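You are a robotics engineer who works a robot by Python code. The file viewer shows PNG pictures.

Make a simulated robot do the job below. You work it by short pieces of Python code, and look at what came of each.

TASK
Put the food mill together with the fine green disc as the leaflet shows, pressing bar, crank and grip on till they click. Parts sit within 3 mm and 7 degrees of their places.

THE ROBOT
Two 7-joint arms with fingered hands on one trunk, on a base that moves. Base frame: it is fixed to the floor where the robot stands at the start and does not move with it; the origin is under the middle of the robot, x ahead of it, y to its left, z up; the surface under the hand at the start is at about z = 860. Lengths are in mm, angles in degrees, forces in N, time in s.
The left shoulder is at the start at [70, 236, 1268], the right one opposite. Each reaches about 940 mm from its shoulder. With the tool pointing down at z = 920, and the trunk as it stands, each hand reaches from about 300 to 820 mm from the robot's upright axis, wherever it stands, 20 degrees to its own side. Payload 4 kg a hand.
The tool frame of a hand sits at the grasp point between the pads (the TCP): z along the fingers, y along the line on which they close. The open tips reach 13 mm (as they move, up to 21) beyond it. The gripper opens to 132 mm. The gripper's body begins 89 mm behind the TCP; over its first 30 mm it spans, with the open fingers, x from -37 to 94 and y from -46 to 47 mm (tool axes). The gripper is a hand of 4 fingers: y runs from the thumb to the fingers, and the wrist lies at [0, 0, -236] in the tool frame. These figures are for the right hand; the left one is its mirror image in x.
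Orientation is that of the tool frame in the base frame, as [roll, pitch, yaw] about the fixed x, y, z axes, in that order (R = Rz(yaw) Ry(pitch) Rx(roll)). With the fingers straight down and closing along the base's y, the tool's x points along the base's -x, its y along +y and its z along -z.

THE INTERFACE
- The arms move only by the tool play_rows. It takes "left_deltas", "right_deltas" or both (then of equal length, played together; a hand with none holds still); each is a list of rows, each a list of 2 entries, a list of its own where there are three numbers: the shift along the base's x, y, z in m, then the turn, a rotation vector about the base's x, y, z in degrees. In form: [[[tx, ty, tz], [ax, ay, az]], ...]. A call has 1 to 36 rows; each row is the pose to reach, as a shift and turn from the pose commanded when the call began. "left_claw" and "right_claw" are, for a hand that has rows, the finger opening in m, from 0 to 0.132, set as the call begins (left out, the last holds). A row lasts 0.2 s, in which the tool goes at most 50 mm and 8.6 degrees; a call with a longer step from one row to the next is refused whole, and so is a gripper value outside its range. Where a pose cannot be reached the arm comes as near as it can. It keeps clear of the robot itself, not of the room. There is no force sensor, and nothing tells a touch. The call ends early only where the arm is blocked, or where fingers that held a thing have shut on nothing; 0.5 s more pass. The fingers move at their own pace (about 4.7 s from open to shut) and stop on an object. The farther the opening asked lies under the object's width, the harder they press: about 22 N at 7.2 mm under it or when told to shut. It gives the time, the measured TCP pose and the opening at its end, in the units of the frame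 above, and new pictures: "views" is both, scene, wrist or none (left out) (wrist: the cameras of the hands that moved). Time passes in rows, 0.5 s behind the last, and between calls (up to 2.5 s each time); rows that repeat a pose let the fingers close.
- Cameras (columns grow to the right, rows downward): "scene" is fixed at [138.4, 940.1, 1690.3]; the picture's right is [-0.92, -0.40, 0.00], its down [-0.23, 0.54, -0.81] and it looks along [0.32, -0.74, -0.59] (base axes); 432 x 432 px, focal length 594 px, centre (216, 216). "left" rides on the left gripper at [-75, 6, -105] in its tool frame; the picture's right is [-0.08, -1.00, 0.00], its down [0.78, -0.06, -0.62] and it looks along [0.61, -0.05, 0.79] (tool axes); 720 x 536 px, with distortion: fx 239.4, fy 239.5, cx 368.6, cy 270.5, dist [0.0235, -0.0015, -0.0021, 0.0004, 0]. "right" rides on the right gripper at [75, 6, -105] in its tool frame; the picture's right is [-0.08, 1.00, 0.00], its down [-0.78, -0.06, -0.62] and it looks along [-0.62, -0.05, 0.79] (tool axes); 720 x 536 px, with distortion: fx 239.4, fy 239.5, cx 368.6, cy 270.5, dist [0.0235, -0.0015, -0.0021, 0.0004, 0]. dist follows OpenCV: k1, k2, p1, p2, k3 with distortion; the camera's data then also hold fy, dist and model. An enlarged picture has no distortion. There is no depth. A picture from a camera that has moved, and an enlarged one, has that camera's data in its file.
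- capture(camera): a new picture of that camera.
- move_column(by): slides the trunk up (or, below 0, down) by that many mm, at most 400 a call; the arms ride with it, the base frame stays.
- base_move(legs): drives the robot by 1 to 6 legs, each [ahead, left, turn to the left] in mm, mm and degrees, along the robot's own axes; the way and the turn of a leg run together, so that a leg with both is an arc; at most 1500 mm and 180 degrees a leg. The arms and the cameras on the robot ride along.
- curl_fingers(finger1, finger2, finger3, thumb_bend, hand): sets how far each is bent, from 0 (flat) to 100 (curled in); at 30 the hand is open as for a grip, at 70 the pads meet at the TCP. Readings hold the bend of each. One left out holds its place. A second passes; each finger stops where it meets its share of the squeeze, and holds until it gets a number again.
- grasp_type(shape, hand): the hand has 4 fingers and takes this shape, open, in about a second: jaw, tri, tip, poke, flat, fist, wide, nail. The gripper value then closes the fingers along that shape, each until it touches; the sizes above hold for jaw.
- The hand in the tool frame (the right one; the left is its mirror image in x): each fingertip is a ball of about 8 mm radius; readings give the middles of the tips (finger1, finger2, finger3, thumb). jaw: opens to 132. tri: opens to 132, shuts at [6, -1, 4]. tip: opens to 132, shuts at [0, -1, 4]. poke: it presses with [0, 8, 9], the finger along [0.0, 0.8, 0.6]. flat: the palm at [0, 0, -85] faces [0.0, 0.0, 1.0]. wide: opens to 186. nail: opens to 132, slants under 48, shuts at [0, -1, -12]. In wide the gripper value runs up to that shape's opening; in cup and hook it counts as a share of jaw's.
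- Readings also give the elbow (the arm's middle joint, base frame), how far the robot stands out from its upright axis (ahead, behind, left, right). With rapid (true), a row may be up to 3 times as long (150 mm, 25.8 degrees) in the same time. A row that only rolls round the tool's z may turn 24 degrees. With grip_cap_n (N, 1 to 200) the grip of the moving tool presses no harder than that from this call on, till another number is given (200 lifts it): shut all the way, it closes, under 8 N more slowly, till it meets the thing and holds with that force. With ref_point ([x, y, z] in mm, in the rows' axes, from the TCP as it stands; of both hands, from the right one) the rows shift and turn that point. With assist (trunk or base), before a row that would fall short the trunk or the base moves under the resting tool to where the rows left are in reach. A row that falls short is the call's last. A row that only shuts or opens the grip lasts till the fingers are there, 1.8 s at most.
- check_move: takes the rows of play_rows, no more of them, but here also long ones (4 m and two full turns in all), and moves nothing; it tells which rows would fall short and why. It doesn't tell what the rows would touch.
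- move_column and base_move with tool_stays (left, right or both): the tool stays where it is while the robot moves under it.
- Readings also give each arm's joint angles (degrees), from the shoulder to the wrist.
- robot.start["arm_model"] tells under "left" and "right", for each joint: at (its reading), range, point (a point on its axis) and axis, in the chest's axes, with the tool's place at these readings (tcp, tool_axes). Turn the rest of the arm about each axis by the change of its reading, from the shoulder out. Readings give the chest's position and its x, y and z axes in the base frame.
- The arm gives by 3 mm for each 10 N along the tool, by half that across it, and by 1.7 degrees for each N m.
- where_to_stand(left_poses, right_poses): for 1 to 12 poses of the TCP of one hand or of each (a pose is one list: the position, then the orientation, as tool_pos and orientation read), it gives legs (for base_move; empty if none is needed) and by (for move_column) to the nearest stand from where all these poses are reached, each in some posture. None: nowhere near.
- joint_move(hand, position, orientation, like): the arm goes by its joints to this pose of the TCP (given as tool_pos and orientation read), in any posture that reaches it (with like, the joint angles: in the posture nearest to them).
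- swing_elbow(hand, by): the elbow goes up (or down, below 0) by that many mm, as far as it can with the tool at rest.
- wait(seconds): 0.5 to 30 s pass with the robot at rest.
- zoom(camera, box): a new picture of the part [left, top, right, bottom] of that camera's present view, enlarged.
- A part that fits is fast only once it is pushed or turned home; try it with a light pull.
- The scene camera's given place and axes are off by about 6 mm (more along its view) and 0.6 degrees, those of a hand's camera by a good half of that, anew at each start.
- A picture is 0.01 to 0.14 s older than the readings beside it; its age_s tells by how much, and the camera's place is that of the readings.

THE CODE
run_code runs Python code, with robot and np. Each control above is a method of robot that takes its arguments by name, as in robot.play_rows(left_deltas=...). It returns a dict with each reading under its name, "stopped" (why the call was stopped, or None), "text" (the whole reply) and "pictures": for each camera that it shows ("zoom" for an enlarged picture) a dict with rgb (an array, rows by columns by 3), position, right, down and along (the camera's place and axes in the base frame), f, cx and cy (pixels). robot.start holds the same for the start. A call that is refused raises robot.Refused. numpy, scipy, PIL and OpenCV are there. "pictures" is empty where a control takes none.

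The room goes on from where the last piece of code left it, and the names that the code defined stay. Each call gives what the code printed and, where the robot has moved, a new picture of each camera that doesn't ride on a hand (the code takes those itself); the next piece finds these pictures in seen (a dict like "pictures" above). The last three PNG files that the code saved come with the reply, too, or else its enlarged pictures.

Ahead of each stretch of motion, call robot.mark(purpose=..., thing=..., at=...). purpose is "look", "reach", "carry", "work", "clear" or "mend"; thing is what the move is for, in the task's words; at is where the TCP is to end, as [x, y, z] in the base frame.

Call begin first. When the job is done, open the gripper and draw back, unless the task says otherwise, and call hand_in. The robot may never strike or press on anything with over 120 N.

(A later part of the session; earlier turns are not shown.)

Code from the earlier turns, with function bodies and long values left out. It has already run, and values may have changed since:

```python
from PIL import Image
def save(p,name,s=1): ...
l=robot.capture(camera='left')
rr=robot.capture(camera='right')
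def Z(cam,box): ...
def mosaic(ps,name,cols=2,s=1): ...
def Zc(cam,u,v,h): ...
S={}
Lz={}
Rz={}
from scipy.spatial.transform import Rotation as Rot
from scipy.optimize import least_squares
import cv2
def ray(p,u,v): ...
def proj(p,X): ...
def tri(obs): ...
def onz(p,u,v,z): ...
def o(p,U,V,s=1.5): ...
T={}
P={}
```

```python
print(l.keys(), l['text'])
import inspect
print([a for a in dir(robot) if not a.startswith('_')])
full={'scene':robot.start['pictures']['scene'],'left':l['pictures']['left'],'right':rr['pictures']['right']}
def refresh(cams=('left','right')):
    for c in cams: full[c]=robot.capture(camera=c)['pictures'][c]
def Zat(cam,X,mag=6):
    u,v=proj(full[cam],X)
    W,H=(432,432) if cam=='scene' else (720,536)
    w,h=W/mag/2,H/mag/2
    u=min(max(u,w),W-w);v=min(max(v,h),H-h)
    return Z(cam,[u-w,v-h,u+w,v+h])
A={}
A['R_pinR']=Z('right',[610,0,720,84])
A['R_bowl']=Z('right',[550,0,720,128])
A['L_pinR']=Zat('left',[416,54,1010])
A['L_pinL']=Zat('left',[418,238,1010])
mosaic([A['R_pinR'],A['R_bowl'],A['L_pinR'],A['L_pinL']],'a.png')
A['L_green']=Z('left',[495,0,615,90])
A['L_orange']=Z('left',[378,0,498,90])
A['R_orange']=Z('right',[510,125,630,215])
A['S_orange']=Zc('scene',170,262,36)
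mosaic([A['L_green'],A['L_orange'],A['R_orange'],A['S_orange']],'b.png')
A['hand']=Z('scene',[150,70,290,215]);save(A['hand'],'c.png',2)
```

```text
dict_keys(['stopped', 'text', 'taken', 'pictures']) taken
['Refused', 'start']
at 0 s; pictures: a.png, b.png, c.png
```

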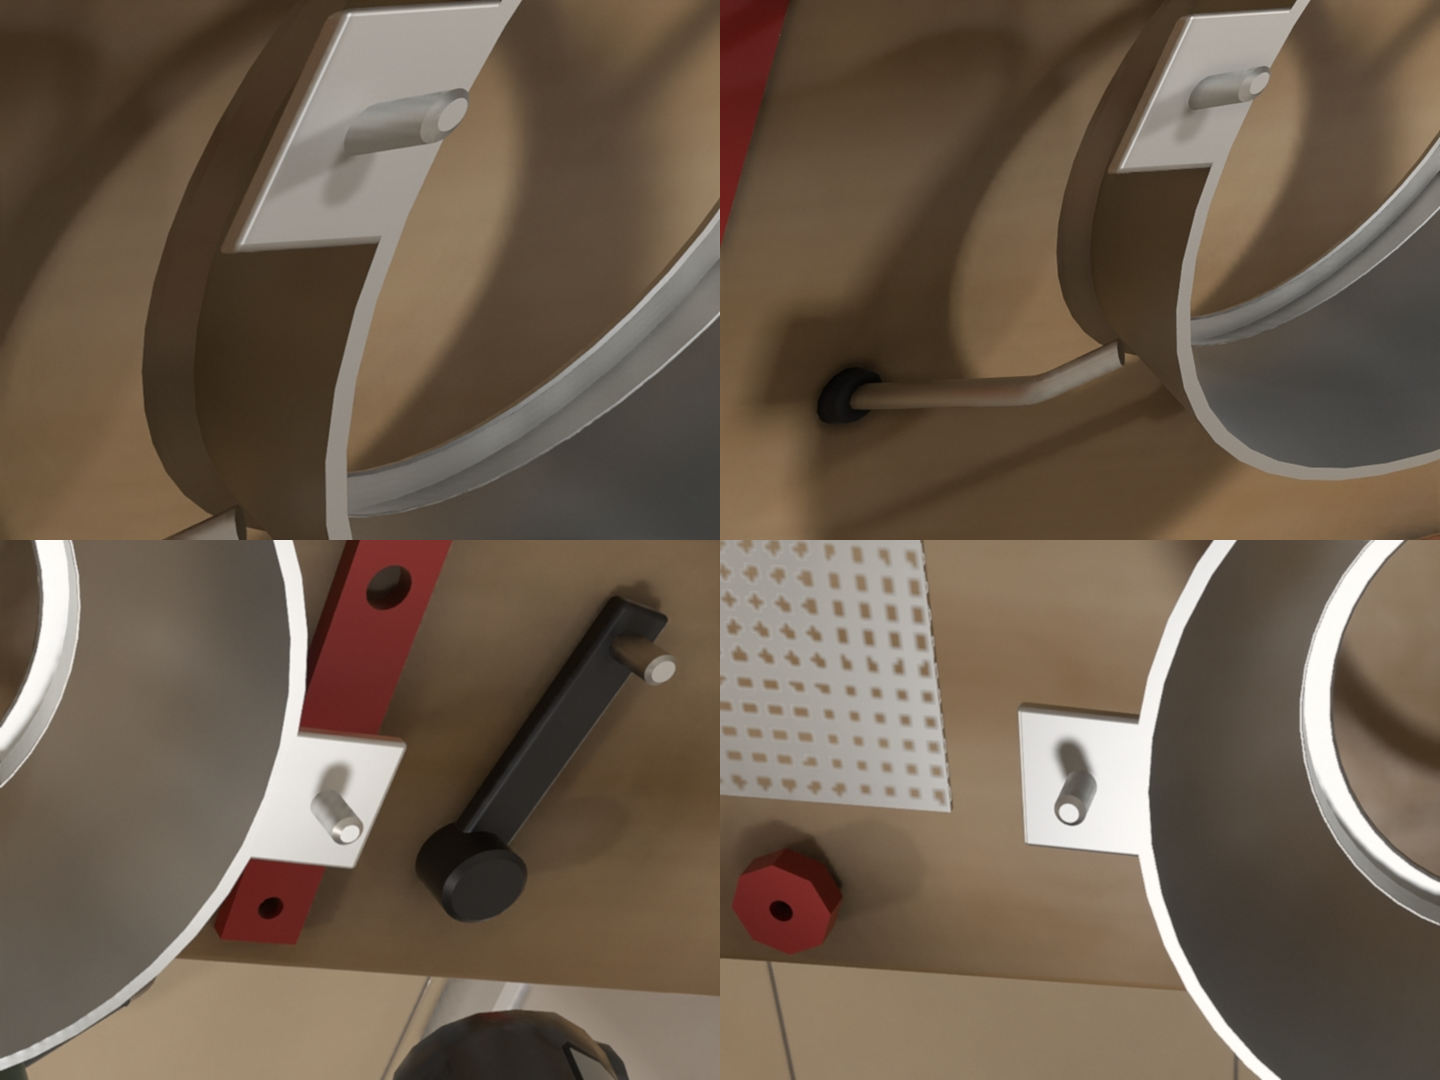

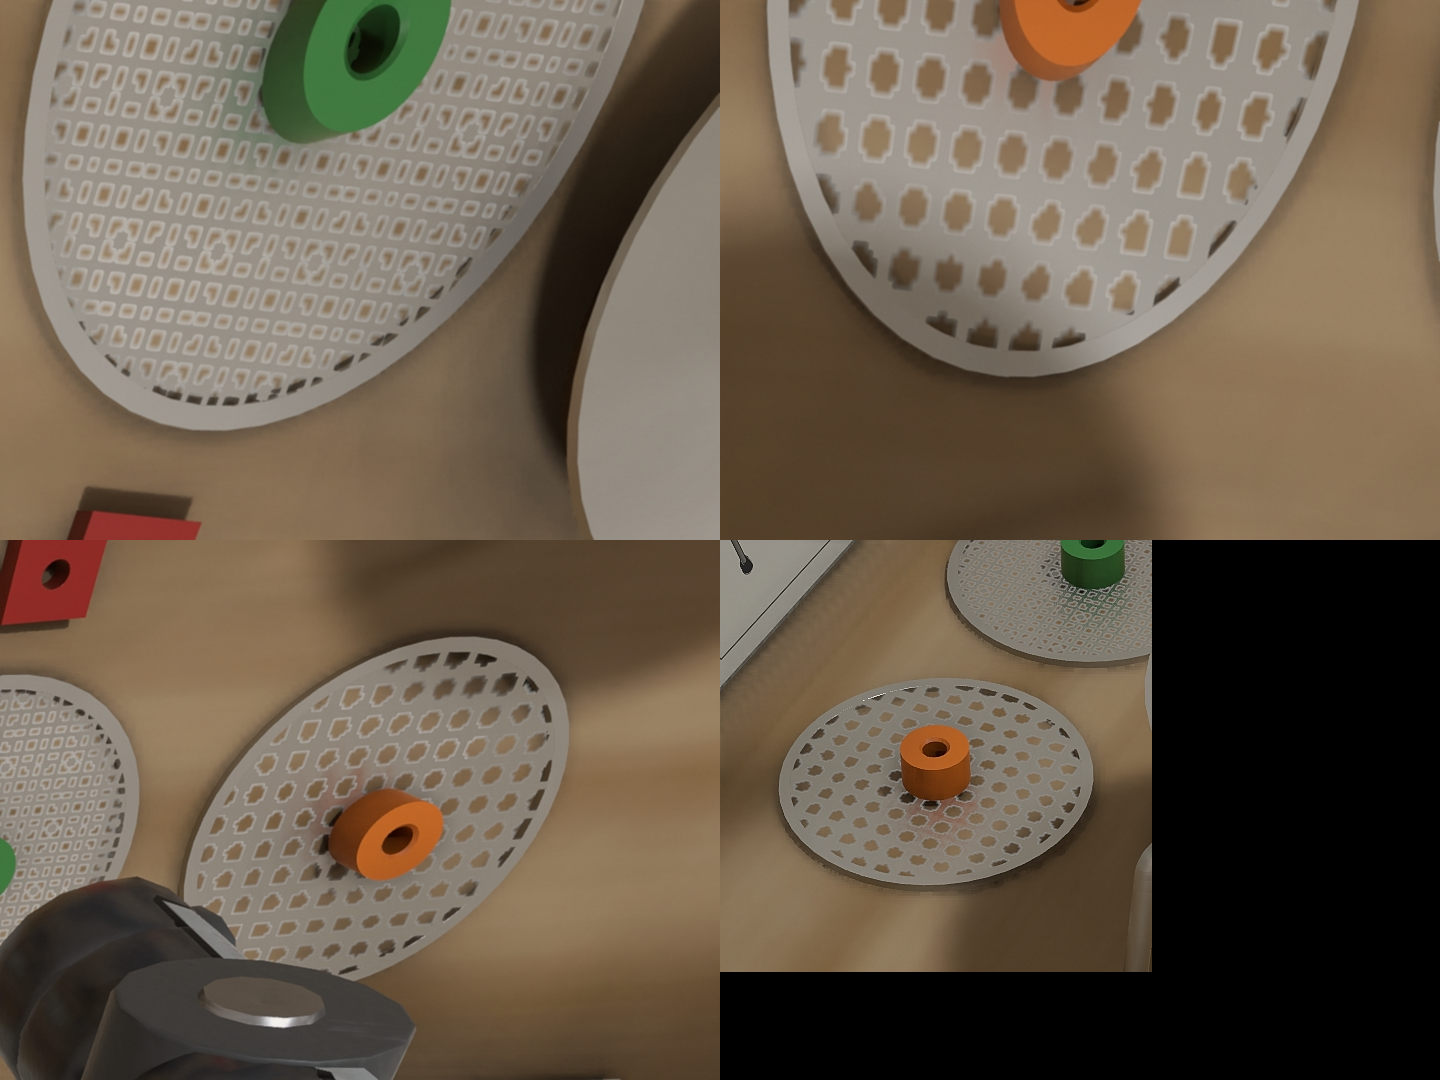

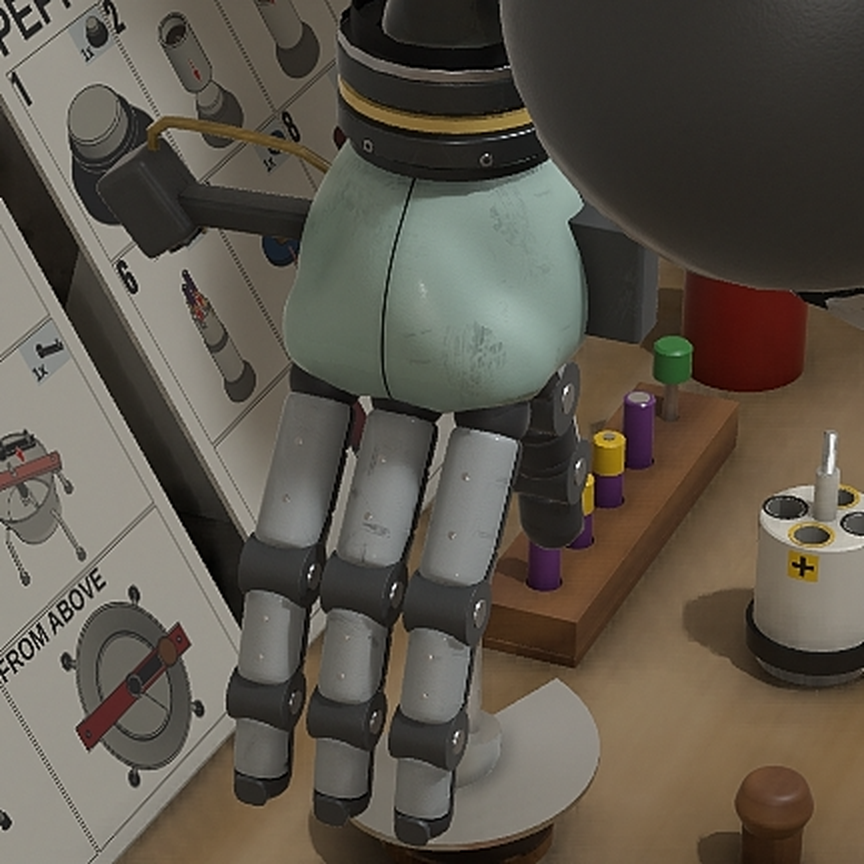

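```python
def camof(p):
    if 'cam' in p: return p['cam']
    for c in ('scene','left','right'):
        if np.linalg.norm(p['position']-full[c]['position'])<2: p['cam']=c; return c
for D in (S,Lz,Rz,A):
    for p in D.values(): camof(p)
for c in full: full[c]['cam']=c
def Z(cam,box):
    p=robot.zoom(camera=cam,box=[int(round(b)) for b in box])['pictures']['zoom'];p['cam']=cam;return p
def refresh(cams=('left','right')):
    for c in cams:
        full[c]=robot.capture(camera=c)['pictures'][c];full[c]['cam']=c
def stopkey(p): return (p['cam'],)+tuple(np.round(p['position'],1))
T['pinR']=[o(A['R_pinR'],452,114,1),o(A['L_pinR'],349,833-540,1),o(S['small'],123,825-648)]
T['pinL']=[o(A['L_pinL'],1069-720,814-540,1),o(S['bowl'],186,332)]
T['green'].append(o(A['L_green'],378,41,1))
T['orange']=[o(A['R_orange'],400,840-540,1),o(A['S_orange'],935-720,747-540,1)]
T['barNear'][0]=o(A['L_pinR'],271,908-540,1)
T['barMid'][0]=o(A['L_pinR'],389,587-540,1)
T['crankpin'][0]=o(A['L_pinR'],662,671-540,1)
T['crankhub'][0]=o(A['L_pinR'],486,885-540,1)
T['barc1']=[o(A['L_green'],201,522,1),o(Rz['blade'],757,135)]
T['barc2']=[o(A['L_green'],93,511,1),o(Rz['blade'],864,126)]
CAL={c:np.zeros(6) for c in ('scene','left','right')}
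STOP={}
def corr(p,cal=None,st=None):
    e=(CAL if cal is None else cal)[p['cam']].copy()
    st=STOP if st is None else st
    k=stopkey(p)
    if k in st: e=e+st[k]
    R=np.stack([p['right'],p['down'],p['along']],1)
    R2=R@Rot.from_rotvec(np.radians(e[3:])).as_matrix()
    q=dict(p);q['position']=p['position']+R@e[:3];q['right'],q['down'],q['along']=R2.T
    return q
def BA(T,extra=None,verbose=True,sp=0.4,sr=0.06):
    global CAL,STOP
    names=list(T);cams=['scene','left','right']
    stops=sorted({stopkey(ob[0]) for v in T.values() for ob in v if ob[0]['cam']!='scene'})
    x0=np.concatenate([CAL[c] for c in cams]+[STOP.get(s,np.zeros(6)) for s in stops]+[tri([(corr(a),u,v) for a,u,v in T[n]])[0] if len({stopkey(a[0]) for a in T[n]})>1 else P[n] for n in names])
    ns=len(stops)
    def un(x):
        return {c:x[6*i:6*i+6] for i,c in enumerate(cams)},{s:x[18+6*i:24+6*i] for i,s in enumerate(stops)},{n:x[18+6*ns+3*i:21+6*ns+3*i] for i,n in enumerate(names)}
    def f(x,det=False):
        cal,st,pt=un(x);r=[];cache={};D={}
        for n in names:
            D[n]=[]
            for p,u,v in T[n]:
                if id(p) not in cache: cache[id(p)]=corr(p,cal,st)
                e=(proj(cache[id(p)],pt[n])-[u,v]);D[n].append(round(float(np.linalg.norm(e)),1))
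                r+=list(e/1.0)
        if det: return D
        r+=list(cal['scene']/[5,5,10,.5,.5,.5])
        for c in ('left','right'): r+=list(cal[c]/[2.5,2.5,4,.3,.3,.3])
        for s in stops: r+=list(st[s]/[sp,sp,sp,sr,sr,sr])
        if extra: r+=list(extra(pt))
        return np.array(r)
    res=least_squares(f,x0,loss='soft_l1',f_scale=2)
    CAL,st,pt=un(res.x);STOP.update(st);P.update(pt)
    cov=np.linalg.pinv(res.jac.T@res.jac);sd=un(np.sqrt(np.diag(cov)))
    if verbose:
        D=f(res.x,True)
        with np.printoptions(precision=2):
            for c in cams: print(c,CAL[c],'+-',sd[0][c])
        for n in names: print(n,pt[n],'+-',sd[2][n],D[n])
        print('cost',res.cost)
def extra0(pt):
    z=pt['barMid'][2]
    r=[(pt[k][2]-z)/0.1 for k in ('barFar','barNear','barc1','barc2')]
    r+=[(pt['pinL'][2]-pt['pinR'][2])/0.1,(pt['green'][2]-pt['orange'][2])/0.1]
    r+=list(((pt['barFar']+pt['barNear'])/2-pt['barMid'])[:2]/0.1)
    r+=[(np.linalg.norm(pt['barFar']-pt['barNear'])-np.linalg.norm(pt['pinL']-pt['pinR']))/0.1]
    return r
BA(T,extra0)
```

```text
scene [ 1.79  6.76 -0.17 -0.39  0.14  0.16] +- [3.46 3.54 7.05 0.15 0.16 0.16]
left [ 1.05  0.46  0.95 -0.16  0.15  0.17] +- [2.15 2.09 2.4  0.16 0.18 0.18]
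right [ 0.58  1.74 -0.37 -0.1   0.17  0.27] +- [2.35 2.27 2.43 0.18 0.2  0.19]
barFar [513.3  -6.5 871.8] +- [2.4 2.1 3.8] [0.5, 0.3]
barMid [417.7  -6.3 871.8] +- [2.4 2.1 3.8] [0.1, 0.4]
barNear [322.   -6.  871.8] +- [2.5 2.2 3.8] [0.4, 0.2]
crankpin [407.6 -76.1 890.7] +- [2.4 2.2 3.7] [0.8, 0.6, 0.6]
crankhub [340.3 -60.5 884.4] +- [2.5 2.2 3.8] [0.7, 1.0]
spring [ 378.4 -145.9  897.9] +- [2.5 2.3 3.7] [0.6, 0.1, 0.6]
grip [ 448.3 -143.   901.8] +- [2.4 2.3 3.7] [2.1, 0.9, 1.6]
green [594.5 -12.  881.3] +- [2.6 2.2 3.8] [0.1, 0.7, 0.3]
pinR [ 405.7   48.2 1002. ] +- [2.2 2.  3. ] [0.1, 0.1, 0.5]
pinL [ 411.7  239.4 1002. ] +- [2.2 2.5 3. ] [0.1, 0.5]
collar [ 567.2 -118.8  914.2] +- [2.5 2.2 3.6] [0.3, 0.7]
bladecorner [ 548.6 -167.4  912.3] +- [2.5 2.4 3.6] [0.1, 0.5, 0.9]
orange [594.8 117.6 881.3] +- [2.5 2.3 3.8] [0.3, 0.4]
barc1 [525.1 -18.4 871.8] +- [2.4 2.1 3.8] [0.2, 0.3]
barc2 [525.2   5.3 871.8] +- [2.4 2.1 3.8] [0.4, 0.6]
cost 10.21027431158323
at 0 s; pictures: none, as the robot has not moved
```

```python
from PIL import ImageDraw
from scipy.ndimage import map_coordinates, gaussian_filter
def circ(c,r,n=72,a0=0,a1=360,nrm=(0,0,1)):
    a=np.radians(np.linspace(a0,a1,n));nrm=np.array(nrm,float);nrm/=np.linalg.norm(nrm)
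    e1=np.array([1.,0,0])-nrm[0]*nrm;e1/=np.linalg.norm(e1);e2=np.cross(nrm,e1)
    return np.array(c)+r*(np.outer(np.cos(a),e1)+np.outer(np.sin(a),e2))
def overlay(p,curves=(),pts=(),s=1.5,gain=1):
    q=corr(p);im=Image.fromarray(np.clip(255*(np.asarray(p['rgb'])/255.)**(1/gain),0,255).astype('uint8'));im=im.resize((int(im.width*s),int(im.height*s)),Image.LANCZOS)
    d=ImageDraw.Draw(im);cols=['cyan','yellow','magenta','lime','red','blue']
    for i,c in enumerate(curves):
        uv=proj(q,c)*s
        for a in uv: d.rectangle([a[0]-.5,a[1]-.5,a[0]+.5,a[1]+.5],fill=cols[i%6])
    for i,X in enumerate(pts):
        u,v=proj(q,X)*s;d.line([u-5,v,u+5,v],fill=cols[i%6]);d.line([u,v-5,u,v+5],fill=cols[i%6])
    return {'rgb':np.array(im)}
def fitcirc(obs,c0,r0,fix={}):
    # obs: list of (p,u,v) on a horizontal circle
    rs=[ray(corr(p),u,v) for p,u,v in obs]
    def f(x):
        r=[np.linalg.norm((o_+d*(x[2]-o_[2])/d[2])[:2]-x[:2])-x[3] for o_,d in rs]
        return r+[(x[i]-v)*100 for i,v in fix.items()]
    res=least_squares(f,list(c0)+[r0]);return res.x,np.round(res.fun[:len(rs)],1)
def ol(p,L,s=1.5,off=(0,0)): return [(p,(a-off[0])/s,(b-off[1])/s) for a,b in L]
def onaxis(p,u,v,xy):
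    o_,d=ray(corr(p),u,v);t=((np.array(xy[:2])-o_[:2])@d[:2])/(d[:2]@d[:2]);return o_+d*t
C=(P['pinL']+P['pinR'])/2;print('C',C)
print('rim outer',fitcirc(ol(Lz['bowl'],[(550,84),(205,400),(862,380),(510,727)])+ol(S['bowl'],[(69,205),(499,225),(295,83),(290,357)]),C,80))
print('ledge inner',fitcirc(ol(Lz['bowl'],[(515,198),(351,370),(661,340),(500,510)])+ol(S['bowl'],[(275,273)]),C-[0,0,80],50))
print('cone bottom',fitcirc(ol(Lz['bowl'],[(515,178),(326,370),(690,350),(500,544)])+ol(S['bowl'],[(280,244)]),C-[0,0,80],50))
print('disc',fitcirc(ol(Rz['blade'],[(785,200),(935,350),(635,647),(473,510)])+ol(S['disc'],[(755,315),(985,184),(960,452)],off=(648,0)),P['green'],50))
print('hub',fitcirc(ol(Rz['blade'],[(775,445),(708,507),(672,470)])+ol(S['disc'],[(925,270),(1021,270),(973,240)],off=(648,0)),P['green'],12))
print('shaft top',onaxis(*o(Rz['blade'],427,529),P['collar']),'step',onaxis(*o(Rz['blade'],405,504),P['collar']))
print('collar r',fitcirc(ol(Rz['blade'],[(391,405),(274,435),(345,361),(320,479)]),P['collar'],12,{2:P['collar'][2]}))
print('blade low corner',tri([(corr(Lz['blade']),905/1.5,88/1.5),(corr(Rz['blade']),116/1.5,531/1.5)]))
print('spring bottom',onaxis(*o(S['small'],413,864-648),P['spring']))
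print('grip bottom',onaxis(*o(S['small'],177,815-648),P['grip']))
print('crank bottom',onaxis(*o(S['small'],460,1076-648),P['crankhub']))
print('pin bottom',onaxis(*o(S['small'],121,871-648),P['pinR']))
for n,w in (('spring',62),('grip',107),('grip',81),('crankhub',90),('crankpin',29),('pinR',25)):
    q=corr(S['small']);print(n,w/1.5/q['f']*((P[n]-q['position'])@q['along']))
```

```text
C [ 408.7  143.8 1002. ]
rim outer (array([408.8, 143.3, 988.1,  85.4]), array([ 0.4, -0.2,  0. ,  0.5, -0.1, -0.2, -0.3, -0.1]))
ledge inner (array([409.5, 143.4, 913.2,  48.8]), array([-0.2,  0.2,  0.2, -0.2, -0. ]))
cone bottom (array([409.2, 143.7, 923.8,  56. ]), array([-0.1,  0.1,  0.1, -0. , -0. ]))
disc (array([594.8, -11.8, 867.4,  54.7]), array([-0.2,  0. , -0. ,  0. , -0.1,  0.1,  0.1]))
hub (array([594.7, -11.9, 881.4,  12. ]), array([-0. ,  0.1, -0. , -0.1,  0. , -0. ]))
shaft top [ 567.2 -118.9  979.9] step [ 567.2 -118.9  966.1]
collar r (array([ 566.9, -119. ,  914.2,   12.8]), array([-0., -0.,  0.,  0.]))
blade low corner (array([ 599.9, -158.9,  883.2]), [0.2, 0.2])
spring bottom [ 377.8 -146.   864.8]
grip bottom [ 447.5 -143.2  863.9]
crank bottom [339.7 -60.6 863.4]
pin bottom [405.4  48.1 988. ]
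spring 17.407740736364875
grip 30.43866391318822
grip 23.042353055778
crankhub 24.007138530465326
crankpin 7.9124182131271885
pinR 5.996846557173212
at 0 s; pictures: none, as the robot has not moved
```

```python
def enh(p,lo=None,hi=None,rot=0):
    a=np.asarray(p['rgb']).astype(float)
    lo=np.percentile(a,1) if lo is None else lo;hi=np.percentile(a,99.5) if hi is None else hi
    return {'rgb':np.rot90(np.clip((a-lo)/(hi-lo),0,1)*255,rot)}
a=Zc('scene',170,184,22);b=Zc('scene',132,118,20);c=Zc('scene',88,215,24);d=Zc('scene',137,208,20)
mosaic([enh(a),enh(b),enh(c),enh(d)],'a.png',2,1.5)
e=Z('right',[420,222,480,267]);f_=Z('right',[435,303,495,348]);g=Z('right',[428,260,488,305])
mosaic([enh(e,rot=2),enh(f_,rot=2),enh(g,rot=2)],'b.png',2,1)
mosaic([enh(Zc('scene',137,97,8)),enh(Zc('scene',155,130,8)),enh(Zc('scene',120,182,18)),enh(Zc('scene',151,151,16))],'c.png',2,1.2)
```

```text
at 0 s; pictures: a.png, b.png, c.png
```

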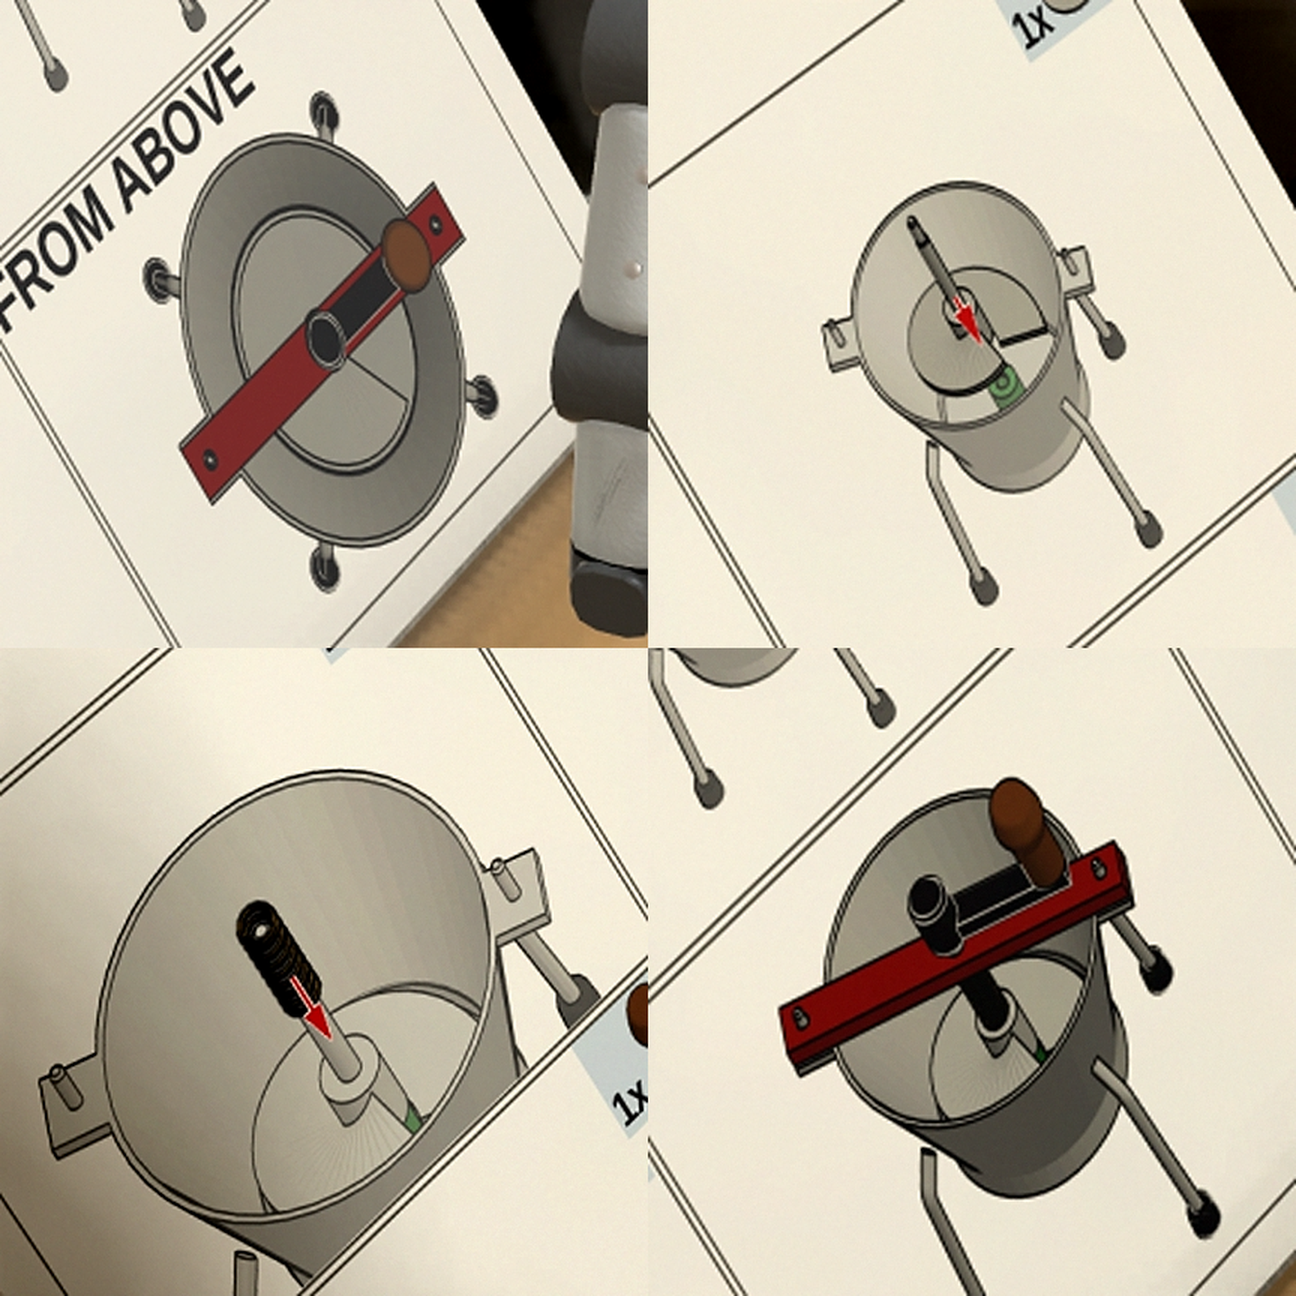

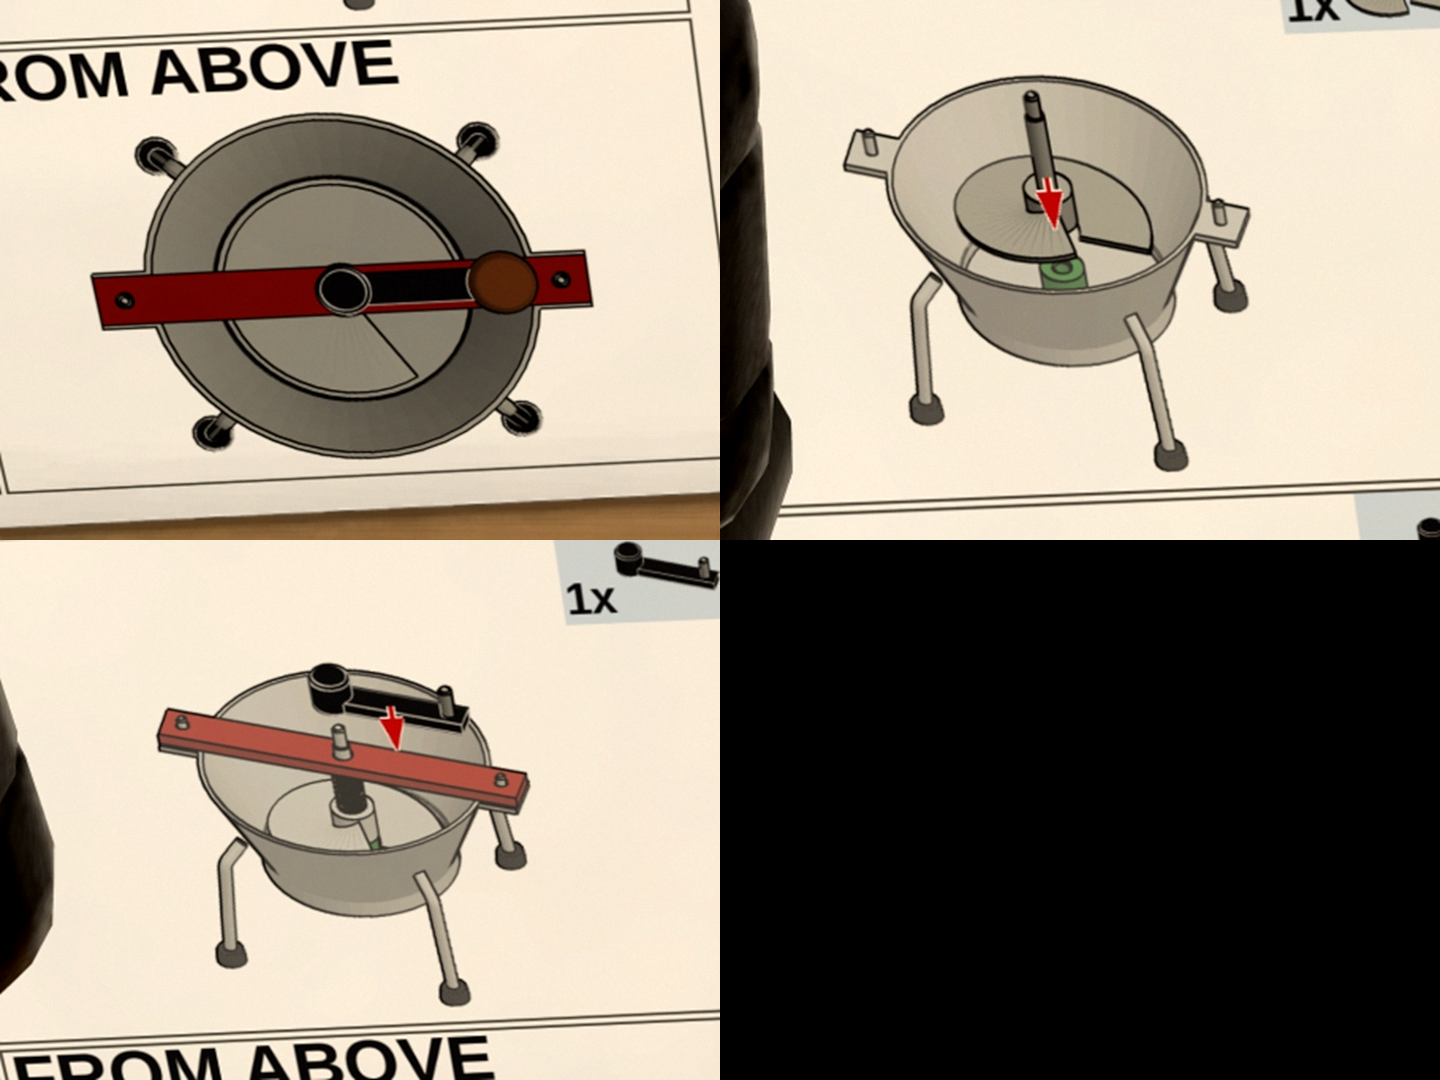

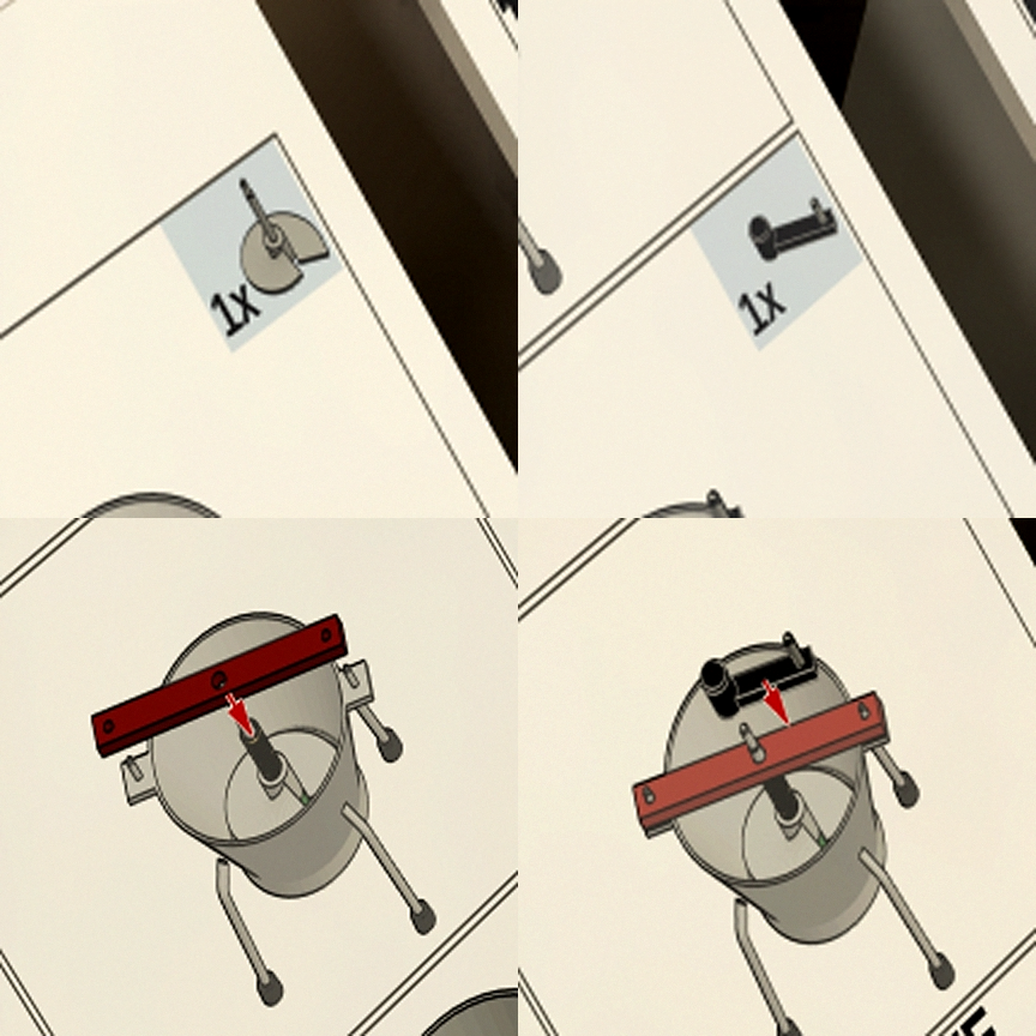

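```python
R0=np.diag([-1.,1,-1])
def RY(psi,rx=0,ry=0): return Rot.from_rotvec(np.radians([rx,ry,0])).as_matrix()@Rot.from_euler('z',psi,degrees=True).as_matrix()@R0
def rd(r,h): return np.array(r[h+'_tool_pos'],float),Rot.from_euler('xyz',r[h+'_orientation'],degrees=True).as_matrix()
last=robot.start
CMD={h:rd(last,h) for h in ('left','right')}
def torows(h,poses):
    p0,Rr=CMD[h]
    return [[[float(v) for v in (np.array(p)-p0)/1000],[float(v) for v in Rot.from_matrix(R@Rr.T).as_rotvec(degrees=True)]] for p,R in poses]
print('leaflet',onz(corr(Rz['blade']),20,531,864),onz(corr(Rz['blade']),527,507,864),'edge',onz(corr(Lz['small']),200,507,864))
for u,v in ((55,492),(367,599),(481,382)): print('foot',onz(corr(S['bowl']),u/1.5,v/1.5,866))
seq=[([595,-12,930],0),([595,-12,882],0),([560,20,1030],0),([409,144,1030],0),([409,144,930],0),([409,144,1040],0),([567,-119,1020],41),([567,-119,950],41),([567,-119,1080],41),([409,144,1080],0),([409,144,985],0),([409,144,1060],0),([378,-146,1000],0),([378,-146,890],0),([378,-146,1060],0),([409,144,1060],0),([418,-6,1060],0),([418,-6,877],0),([418,-30,1060],0),([409,144,1060],88),([409,144,1000],88)]
r=robot.check_move(right_deltas=torows('right',[(p,RY(a)) for p,a in seq]));print(r)
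r=robot.check_move(right_deltas=torows('right',[(p,RY(a)) for p,a in seq[:-2]+[([409,144,1060],-92),([409,144,1000],-92)]]));print(r)
r=robot.check_move(left_deltas=torows('left',[([540,310,1080],RY(50))]));print(r)
```

```text
leaflet [ 682.6 -174.2  864. ] [689.1  38.8 864. ] edge [298.4 -54.6 864. ]
foot [479.7 211.2 866. ]
foot [341.8 216.1 866. ]
foot [337.4  78.3 866. ]
{'stopped': None, 'text': 'right hand would fall short: row 1, 2, 3, 4, 5, 6, 7, 8, 9, 10, 11, 12, 13, 14, 16, 17, 18, 19, 20, 21 (row 1: joint 2, 5 at its end (1 is at the shoulder); short by 308.0 mm and 0.0 degrees; no clear posture reaches the last pose from here; it does with the base 100.0 mm ahead and 0.0 to the left; it does with the tool turned by [-1.0, -15.0, 0.0] degrees about the base axes; with assist the robot looks for a place from which the rows are in reach)\nright fingertips at the last pose, as now bent (base frame): [[334.0, 123.0, 994.0], [335.0, 146.0, 994.0], [335.0, 169.0, 994.0], [483.0, 141.0, 995.0]]', 'right hand would fall short': 'row 1, 2, 3, 4, 5, 6, 7, 8, 9, 10, 11, 12, 13, 14, 16, 17, 18, 19, 20, 21 (row 1: joint 2, 5 at its end (1 is at the shoulder); short by 308.0 mm and 0.0 degrees; no clear posture reaches the last pose from here; it does with the base 100.0 mm ahead and 0.0 to the left; it does with the tool turned by [-1.0, -15.0, 0.0] degrees about the base axes; with assist the robot looks for a place from which the rows are in reach)', 'right fingertips at the last pose, as now bent (base frame)': [[334.0, 123.0, 994.0], [335.0, 146.0, 994.0], [335.0, 169.0, 994.0], [483.0, 141.0, 995.0]], 'pictures': {}}
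{'stopped': None, 'text': 'right hand would fall short: row 1, 2, 3, 4, 5, 6, 7, 8, 9, 10, 11, 12, 13, 14, 16, 17, 18, 19, 20, 21 (row 1: joint 2, 5 at its end (1 is at the shoulder); short by 308.0 mm and 0.0 degrees; no clear posture reaches the last pose from here; it does with the base 0.0 mm ahead and 100.0 to the left and the trunk moved by -300.0; it does with the tool turned by [20.0, -22.0, 0.0] degrees about the base axes; with assist the robot looks for a place from which the rows are in reach)\nright fingertips at the last pose, as now bent (base frame): [[483.0, 164.0, 994.0], [482.0, 141.0, 994.0], [482.0, 118.0, 994.0], [334.0, 146.0, 995.0]]', 'right hand would fall short': 'row 1, 2, 3, 4, 5, 6, 7, 8, 9, 10, 11, 12, 13, 14, 16, 17, 18, 19, 20, 21 (row 1: joint 2, 5 at its end (1 is at the shoulder); short by 308.0 mm and 0.0 degrees; no clear posture reaches the last pose from here; it does with the base 0.0 mm ahead and 100.0 to the left and the trunk moved by -300.0; it does with the tool turned by [20.0, -22.0, 0.0] degrees about the base axes; with assist the robot looks for a place from which the rows are in reach)', 'right fingertips at the last pose, as now bent (base frame)': [[483.0, 164.0, 994.0], [482.0, 141.0, 994.0], [482.0, 118.0, 994.0], [334.0, 146.0, 995.0]], 'pictures': {}}
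{'stopped': None, 'text': 'every row is in reach\nleft fingertips at the last pose, as now bent (base frame): [[496.0, 375.0, 1075.0], [482.0, 357.0, 1075.0], [467.0, 340.0, 1075.0], [597.0, 261.0, 1076.0]]', 'every row is in reach': '', 'left fingertips at the last pose, as now bent (base frame)': [[496.0, 375.0, 1075.0], [482.0, 357.0, 1075.0], [467.0, 340.0, 1075.0], [597.0, 261.0, 1076.0]], 'pictures': {}}
at 0 s; pictures: scene
```

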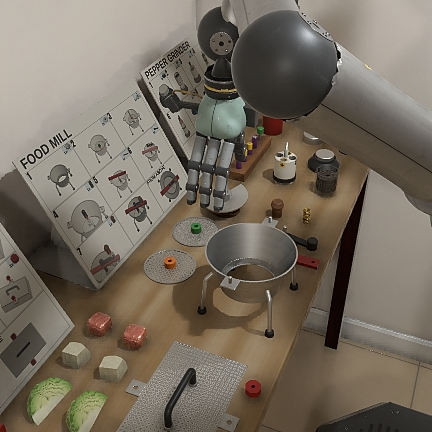

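```python
AM=robot.start['arm_model']
def rod(a,t):
    K=np.array([[0,-a[2],a[1]],[a[2],0,-a[0]],[-a[1],a[0],0]]);return np.eye(3)+np.sin(t)*K+(1-np.cos(t))*K@K
for h in AM:
    AM[h]['ax']=[np.array(a)/np.linalg.norm(a) for a in AM[h]['axis']];AM[h]['pt']=[np.array(a) for a in AM[h]['point']]
def fk(h,q,chest):
    m=AM[h];R=np.eye(3);t=np.array(chest,float);ax=[];pt=[]
    for i in range(7):
        ax.append(R@m['ax'][i]);pt.append(R@m['pt'][i]+t)
        Ri=rod(m['ax'][i],np.radians(q[i]-m['at'][i]))
        t=t+R@(m['pt'][i]-Ri@m['pt'][i]);R=R@Ri
    return R@m['tcp']+t,R@np.array(m['tool_axes']).T,np.array(ax),np.array(pt)
def ik(h,p,R,q0,chest,marg=3,it=60,centre=0.0):
    rg=np.array(AM[h]['range']);lo=rg[:,0]+marg;hi=rg[:,1]-marg;mid=rg.mean(1);half=(rg[:,1]-rg[:,0])/2
    def f(q):
        pp,RR,_,_=fk(h,q,chest)
        return np.concatenate([pp-p,Rot.from_matrix(RR@R.T).as_rotvec()*300,centre*((q-mid)/half)**4])
    def J(q):
        pp,RR,ax,pt=fk(h,q,chest)
        return np.vstack([np.cross(ax,pp-pt).T*np.pi/180,ax.T*300*np.pi/180,np.diag(centre*4*((q-mid)/half)**3/half)])
    r=least_squares(f,np.clip(q0,lo+.01,hi-.01),jac=J,bounds=(lo,hi),max_nfev=it)
    return r.x,np.linalg.norm(r.fun[:6]),fk(h,r.x,chest)[3][3]
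tg={'disc':[595,-12,880],'bowlLo':[409,144,928],'bowlHi':[409,144,1085],'shaft':[567,-119,950],'shaftHi':[540,-80,1080],'spring':[378,-146,890],'bar':[418,-6,876],'crank':[340,-60,880],'grip':[448,-143,890]}
for h in ('left','right'):
  for chest in ([4.5,0,1268],[4.5,0,1400],[4.5,150 if h=='right' else -150,1400]):
    print(h,chest)
    for k,p in tg.items():
        best=None
        for q7 in (-100,60):
            s=ik(h,np.array(p),RY(0),np.array([110,30,-90,100,-70,40,q7]),chest,centre=1)
            if best is None or s[1]<best[1]-.1: best=s
        print('  ',k,best[0].round(),round(best[1],1),best[2].round())
```

```text
left [4.5, 0, 1268]
   disc [  96.   -3. -120.   63.  -65.   19. -111.] 0.0 [ 416.  191. 1292.]
   bowlLo [ 110.   32. -120.  126.  -65.    3.  -90.] 0.0 [ 366.  397. 1360.]
   bowlHi [ 135.   33. -118.  128.  -66.   28.  -89.] 0.0 [ 296.  403. 1475.]
   shaft [ 104.  -18. -122.   56.  -66.   31. -103.] 0.0 [ 386.  102. 1333.]
   shaftHi [ 124.   -9. -120.   75.  -63.   42.  -95.] 0.0 [ 359.  155. 1447.]
   spring [  99.  -15. -111.   92.  -66.    9.  -73.] 0.0 [ 395.  116. 1312.]
   bar [ 101.    6. -117.  107.  -62.    3.  -81.] 0.0 [ 415.  245. 1320.]
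   crank [ 101.   -4. -114.  112.  -63.    1.  -65.] 0.0 [ 411.  181. 1323.]
   grip [  98.  -15. -113.   79.  -66.   13.  -85.] 0.0 [ 397.  119. 1305.]
left [4.5, 0, 1400]
   disc [  76.   -8. -116.   41.  -64.    8. -126.] 0.0 [ 398.  157. 1309.]
   bowlLo [  86.   32. -117.  113.  -64.  -14. -101.] 0.0 [ 379.  395. 1367.]
   bowlHi [ 114.   32. -120.  127.  -65.    7.  -89.] 0.0 [ 358.  398. 1513.]
   shaft [  79.  -20. -106.   35.  -75.    4. -123.] 3.8 [ 380.   88. 1335.]
   shaftHi [ 107.   -8. -118.   74.  -65.   24.  -97.] 0.0 [ 400.  158. 1484.]
   spring [  75.  -15. -112.   76.  -69.   -9.  -88.] 0.0 [ 384.  116. 1306.]
   bar [  78.    6. -115.   92.  -64.  -12.  -95.] 0.0 [ 409.  245. 1318.]
   crank [  77.   -3. -117.   97.  -66.  -15.  -80.] 0.0 [ 404.  188. 1312.]
   grip [  75.  -16. -110.   61.  -69.   -5. -101.] 0.0 [ 382.  111. 1306.]
left [4.5, -150, 1400]
   disc [  80.   15. -115.   63.  -61.    3. -129.] 0.0 [ 405.  150. 1328.]
   bowlLo [  83.   58. -112.  115.  -65.  -15. -125.] 0.0 [ 278.  363. 1362.]
   bowlHi [ 118.   59. -126.  128.  -73.    5. -114.] 0.0 [ 258.  369. 1481.]
   shaft [  89.    6. -117.   72.  -64.    8. -112.] 0.0 [ 419.   92. 1382.]
   shaftHi [ 109.   15. -120.   94.  -64.   17. -102.] 0.0 [ 399.  147. 1501.]
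   spring [  81.    8. -117.  102.  -64.  -15.  -87.] 0.0 [ 412.  104. 1331.]
   bar [  77.   31. -114.  105.  -63.  -18. -109.] 0.0 [ 372.  241. 1318.]
   crank [  77.   22. -118.  115.  -64.  -24.  -91.] 0.0 [ 391.  192. 1313.]
   grip [  81.    8. -115.   90.  -63.   -9.  -98.] 0.0 [ 412.  105. 1333.]
right [4.5, 0, 1268]
   disc [  96.    1. -119.   67.  -65.   17.   68.] 0.0 [ 418. -215. 1293.]
   bowlLo [ 105.  -14. -111.   89.  -65.   15.  104.] 0.0 [ 391. -122. 1346.]
   bowlHi [ 129.  -12. -108.   92.  -61.   37.  107.] 0.0 [ 335. -136. 1473.]
   shaft [ 109.   19. -121.   90.  -65.   18.   70.] 0.0 [ 394. -326. 1364.]
   shaftHi [ 127.   15. -123.   95.  -65.   34.   78.] 0.0 [ 353. -299. 1463.]
   spring [ 103.   33. -120.  129.  -65.   -5.   92.] 0.0 [ 373. -401. 1324.]
   bar [ 101.    8. -117.  109.  -62.    2.   98.] 0.0 [ 415. -257. 1320.]
   crank [ 102.   15. -119.  128.  -63.   -6.  108.] 0.0 [ 409. -300. 1325.]
   grip [ 103.   31. -120.  115.  -65.    1.   82.] 0.0 [ 379. -389. 1324.]
right [4.5, 0, 1400]
   disc [  76.   -3. -111.   45.  -66.    4.   52.] 0.0 [ 403. -186. 1307.]
   bowlLo [  82.  -15. -112.   76.  -69.   -2.   92.] 0.0 [ 394. -118. 1346.]
   bowlHi [ 109.  -14. -111.   91.  -64.   19.  105.] 0.0 [ 385. -124. 1501.]
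   shaft [  89.   19. -116.   80.  -64.    4.   62.] 0.0 [ 408. -320. 1384.]
   shaftHi [ 109.   16. -120.   94.  -64.   17.   77.] 0.0 [ 397. -306. 1500.]
   spring [  78.   33. -115.  114.  -64.  -21.   78.] 0.0 [ 368. -401. 1325.]
   bar [  78.    8. -115.   93.  -64.  -13.   84.] 0.0 [ 408. -257. 1317.]
   crank [  78.   17. -118.  112.  -64.  -22.   93.] 0.0 [ 400. -309. 1314.]
   grip [  80.   30. -114.  101.  -63.  -14.   70.] 0.0 [ 379. -384. 1332.]
right [4.5, 150, 1400]
   disc [  78.   19. -110.   63.  -63.    0.   47.] 0.0 [ 399. -171. 1320.]
   bowlLo [  87.    8. -117.  102.  -63.   -8.   93.] 0.0 [ 417. -106. 1371.]
   bowlHi [ 113.    9. -116.  115.  -61.   12.  104.] 0.0 [ 396. -112. 1524.]
   shaft [  89.   38. -115.   83.  -65.    2.   46.] 0.0 [ 363. -275. 1382.]
   shaftHi [ 111.   37. -123.  100.  -67.   13.   61.] 0.0 [ 351. -272. 1490.]
   spring [  71.   60. -106.  115.  -64.  -22.   51.] 0.0 [ 257. -371. 1327.]
   bar [  76.   33. -113.  105.  -63.  -19.   70.] 0.0 [ 365. -253. 1316.]
   crank [  71.   47. -112.  120.  -64.  -28.   69.] 0.0 [ 312. -319. 1308.]
   grip [  75.   52. -108.  102.  -63.  -15.   48.] 0.0 [ 296. -343. 1333.]
at 0 s; pictures: none, as the robot has not moved
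```

```python
seq=[([595,-12,1040],80),([595,-12,882],88),([595,-12,1030],88),([409,144,1030],88),([409,144,930],88),([409,144,1040],88),([567,-119,1020],129),([567,-119,950],129),([567,-119,1080],129),([409,144,1080],88),([409,144,985],88),([409,144,1060],88),([378,-146,1000],88),([378,-146,890],88),([378,-146,1060],88),([409,144,1060],88),([418,-6,1060],0),([418,-6,877],0)]
for n in (2,5,8,14,18):
    r=robot.check_move(left_deltas=torows('left',[(p,RY(a)) for p,a in seq[:n]]));print(n,r['text'])
seq=[([409,144,1060],88),([340,-60,1040],167),([340,-60,880],167),([340,-60,1040],167),([409,144,1060],88),([448,-143,1040],88),([448,-143,890],88),([448,-143,1060],88),([407,75,1060],88)]
r=robot.check_move(left_deltas=torows('left',[(p,RY(a)) for p,a in seq]));print(r['text'])
for p,a in (([595,-12,930],0),([420,-100,1060],0),([420,-100,1060],90),([406,48,1010],0)):
    r=robot.check_move(right_deltas=torows('right',[(p,RY(a))]));print(r['text'])
```

```text
2 every row is in reach
left fingertips at the last pose, as now bent (base frame): [[520.0, 13.0, 877.0], [519.0, -10.0, 877.0], [519.0, -33.0, 877.0], [669.0, -15.0, 878.0]]
5 every row is in reach
left fingertips at the last pose, as now bent (base frame): [[334.0, 169.0, 925.0], [333.0, 146.0, 925.0], [333.0, 123.0, 925.0], [483.0, 141.0, 926.0]]
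8 every row is in reach
left fingertips at the last pose, as now bent (base frame): [[493.0, -148.0, 945.0], [508.0, -166.0, 945.0], [522.0, -184.0, 945.0], [624.0, -71.0, 946.0]]
14 every row is in reach
left fingertips at the last pose, as now bent (base frame): [[303.0, -121.0, 885.0], [302.0, -144.0, 885.0], [302.0, -167.0, 885.0], [452.0, -149.0, 886.0]]
18 every row is in reach
left fingertips at the last pose, as now bent (base frame): [[439.0, 68.0, 872.0], [416.0, 68.0, 872.0], [393.0, 68.0, 872.0], [416.0, -82.0, 873.0]]
left hand would fall short: row 7, 8 (row 7: the arm would meet the other arm; short by 147.0 mm and 0.0 degrees; another posture of the arm reaches the last pose; with assist the robot looks for a place from which the rows are in reach)
left fingertips at the last pose, as now bent (base frame): [[332.0, 100.0, 1055.0], [331.0, 77.0, 1055.0], [331.0, 54.0, 1055.0], [481.0, 72.0, 1056.0]]
right hand would fall short: row 1 (row 1: joint 2, 5 at its end (1 is at the shoulder); short by 308.0 mm and 0.0 degrees; another posture of the arm reaches the last pose; with assist the robot looks for a place from which the rows are in reach)
right fingertips at the last pose, as now bent (base frame): [[572.0, 62.0, 924.0], [595.0, 62.0, 924.0], [618.0, 62.0, 924.0], [594.0, -87.0, 925.0]]
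right hand would fall short: row 1 (row 1: joint 2, 5 at its end (1 is at the shoulder); short by 29.0 mm and 0.0 degrees; another posture of the arm reaches the last pose; with assist the robot looks for a place from which the rows are in reach)
right fingertips at the last pose, as now bent (base frame): [[397.0, -26.0, 1054.0], [420.0, -26.0, 1054.0], [443.0, -26.0, 1054.0], [419.0, -175.0, 1055.0]]
right hand would fall short: row 1 (row 1: joint 2, 5 at its end (1 is at the shoulder); short by 31.0 mm and 11.0 degrees; another posture of the arm reaches the last pose; with assist the robot looks for a place from which the rows are in reach)
right fingertips at the last pose, as now bent (base frame): [[346.0, -123.0, 1054.0], [346.0, -100.0, 1054.0], [346.0, -77.0, 1054.0], [495.0, -100.0, 1055.0]]
right hand would fall short: row 1 (row 1: joint 2, 5 at its end (1 is at the shoulder); short by 245.0 mm and 1.0 degrees; another posture of the arm reaches the last pose; with assist the robot looks for a place from which the rows are in reach)
right fingertips at the last pose, as now bent (base frame): [[383.0, 122.0, 1004.0], [406.0, 122.0, 1004.0], [429.0, 122.0, 1004.0], [405.0, -27.0, 1005.0]]
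at 0 s; pictures: scene
```

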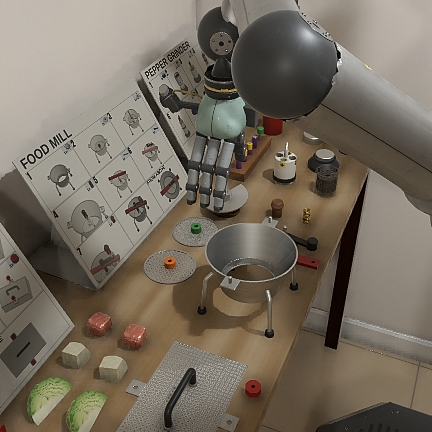

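```python
from scipy.spatial.transform import Slerp
from scipy.ndimage import gaussian_filter1d
def path(h,wps,v=32,w=6.5,blend=18,n=None,minrows=2):
    ps=[CMD[h][0]]+[np.array(p,float) for p,R in wps];Rs=[CMD[h][1]]+[R for p,R in wps]
    L=[max(np.linalg.norm(ps[i+1]-ps[i]),np.degrees(Rot.from_matrix(Rs[i+1]@Rs[i].T).magnitude())*v/w,1e-3) for i in range(len(wps))]
    s=np.concatenate([[0],np.cumsum(L)]);N=600;ss=np.linspace(0,s[-1],N)
    Pp=np.stack([np.interp(ss,s,[p[k] for p in ps]) for k in range(3)],1)
    Q=Slerp(s,Rot.from_matrix(Rs))(np.clip(ss,0,s[-1])).as_quat()
    for i in range(1,N):
        if Q[i]@Q[i-1]<0: Q[i]*=-1
    X=np.hstack([Pp,Q])
    if len(wps)>1 and blend>0:
        E=np.vstack([2*X[0]-X[:0:-1],X,2*X[-1]-X[-2::-1]])
        X=gaussian_filter1d(E,min(blend/s[-1]*N,N/5),axis=0)[N-1:2*N-1]
    if n is None: n=max(minrows,int(np.ceil(s[-1]/v))+2)
    t=np.linspace(0,n,1001);ramp=min(2,n/2);vel=np.minimum(1,np.minimum(t,n-t)/ramp);u=np.cumsum(vel);u/=u[-1]
    uu=np.interp(np.arange(1,n+1),t,u)*(N-1)
    Y=np.stack([np.interp(uu,np.arange(N),X[:,k]) for k in range(7)],1)
    out=[(y[:3],Rot.from_quat(y[3:]).as_matrix()) for y in Y];out[-1]=(ps[-1],Rs[-1])
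    return out
LOG=[]
def show(r,h='left'):
    p,R=rd(r,h)
    with np.printoptions(precision=2):
        print(h,'t',r['time'],'stopped',r['stopped'],'pos',p,'err',p-CMD[h][0],'roterr',Rot.from_matrix(R@CMD[h][1].T).as_rotvec(degrees=True),'gap',r[h+'_finger_gap'])
    print('   tips',r[h+'_fingertips'],'bend',r[h+'_bend'],'q',r[h+'_joint angles'],'elbow',r[h+'_elbow'],'chest',r['chest position'])
def play(left=None,right=None,**kw):
    global last
    a={}
    if left: a['left_deltas']=torows('left',left)
    if right: a['right_deltas']=torows('right',right)
    r=robot.play_rows(**a,**kw);last=r;LOG.append(r)
    for h,ps in (('left',left),('right',right)):
        if ps:
            CMD[h]=(np.array(ps[-1][0],float),ps[-1][1]);show(r,h)
    if r['stopped']: print(r['text'])
    return r
def chk(left=None,right=None):
    a={}
    if left: a['left_deltas']=torows('left',left)
    if right: a['right_deltas']=torows('right',right)
    t=robot.check_move(**a)['text'];ok='fall short' not in t
    if not ok: print(t)
    return ok
for p,a in (([480,-350,1237],85),([480,-340,1180],85),([520,-340,1160],90),([560,-340,1160],100),([560,-340,1120],100)):
    print(p,a,chk(right=path('right',[(p,RY(a))])))
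pl=path('left',[([570,10,1070],RY(65)),([594.7,-11.9,925],RY(88))],blend=30);print(len(pl),chk(left=pl));print(np.array([p for p,R in pl]))
```

```text
[480, -350, 1237] 85 True
[480, -340, 1180] 85 True
[520, -340, 1160] 90 True
[560, -340, 1160] 100 True
[560, -340, 1120] 100 True
17 True
[[ 452.4  179.2 1158.4]
 [ 461.3  166.4 1151.7]
 [ 473.1  149.5 1142.8]
 [ 484.8  132.5 1134. ]
 [ 496.6  115.6 1125.1]
 [ 508.4   98.6 1116.3]
 [ 520.2   81.7 1107.4]
 [ 531.9   64.8 1098.6]
 [ 543.7   47.9 1089.7]
 [ 555.2   31.4 1079.9]
 [ 565.4   17.4 1066. ]
 [ 573.2    7.9 1044.1]
 [ 579.1    2.  1015.9]
 [ 584.4   -2.7  985.7]
 [ 589.6   -7.3  955.2]
 [ 593.4  -10.8  932.5]
 [ 594.7  -11.9  925. ]]
at 0 s; pictures: scene
```

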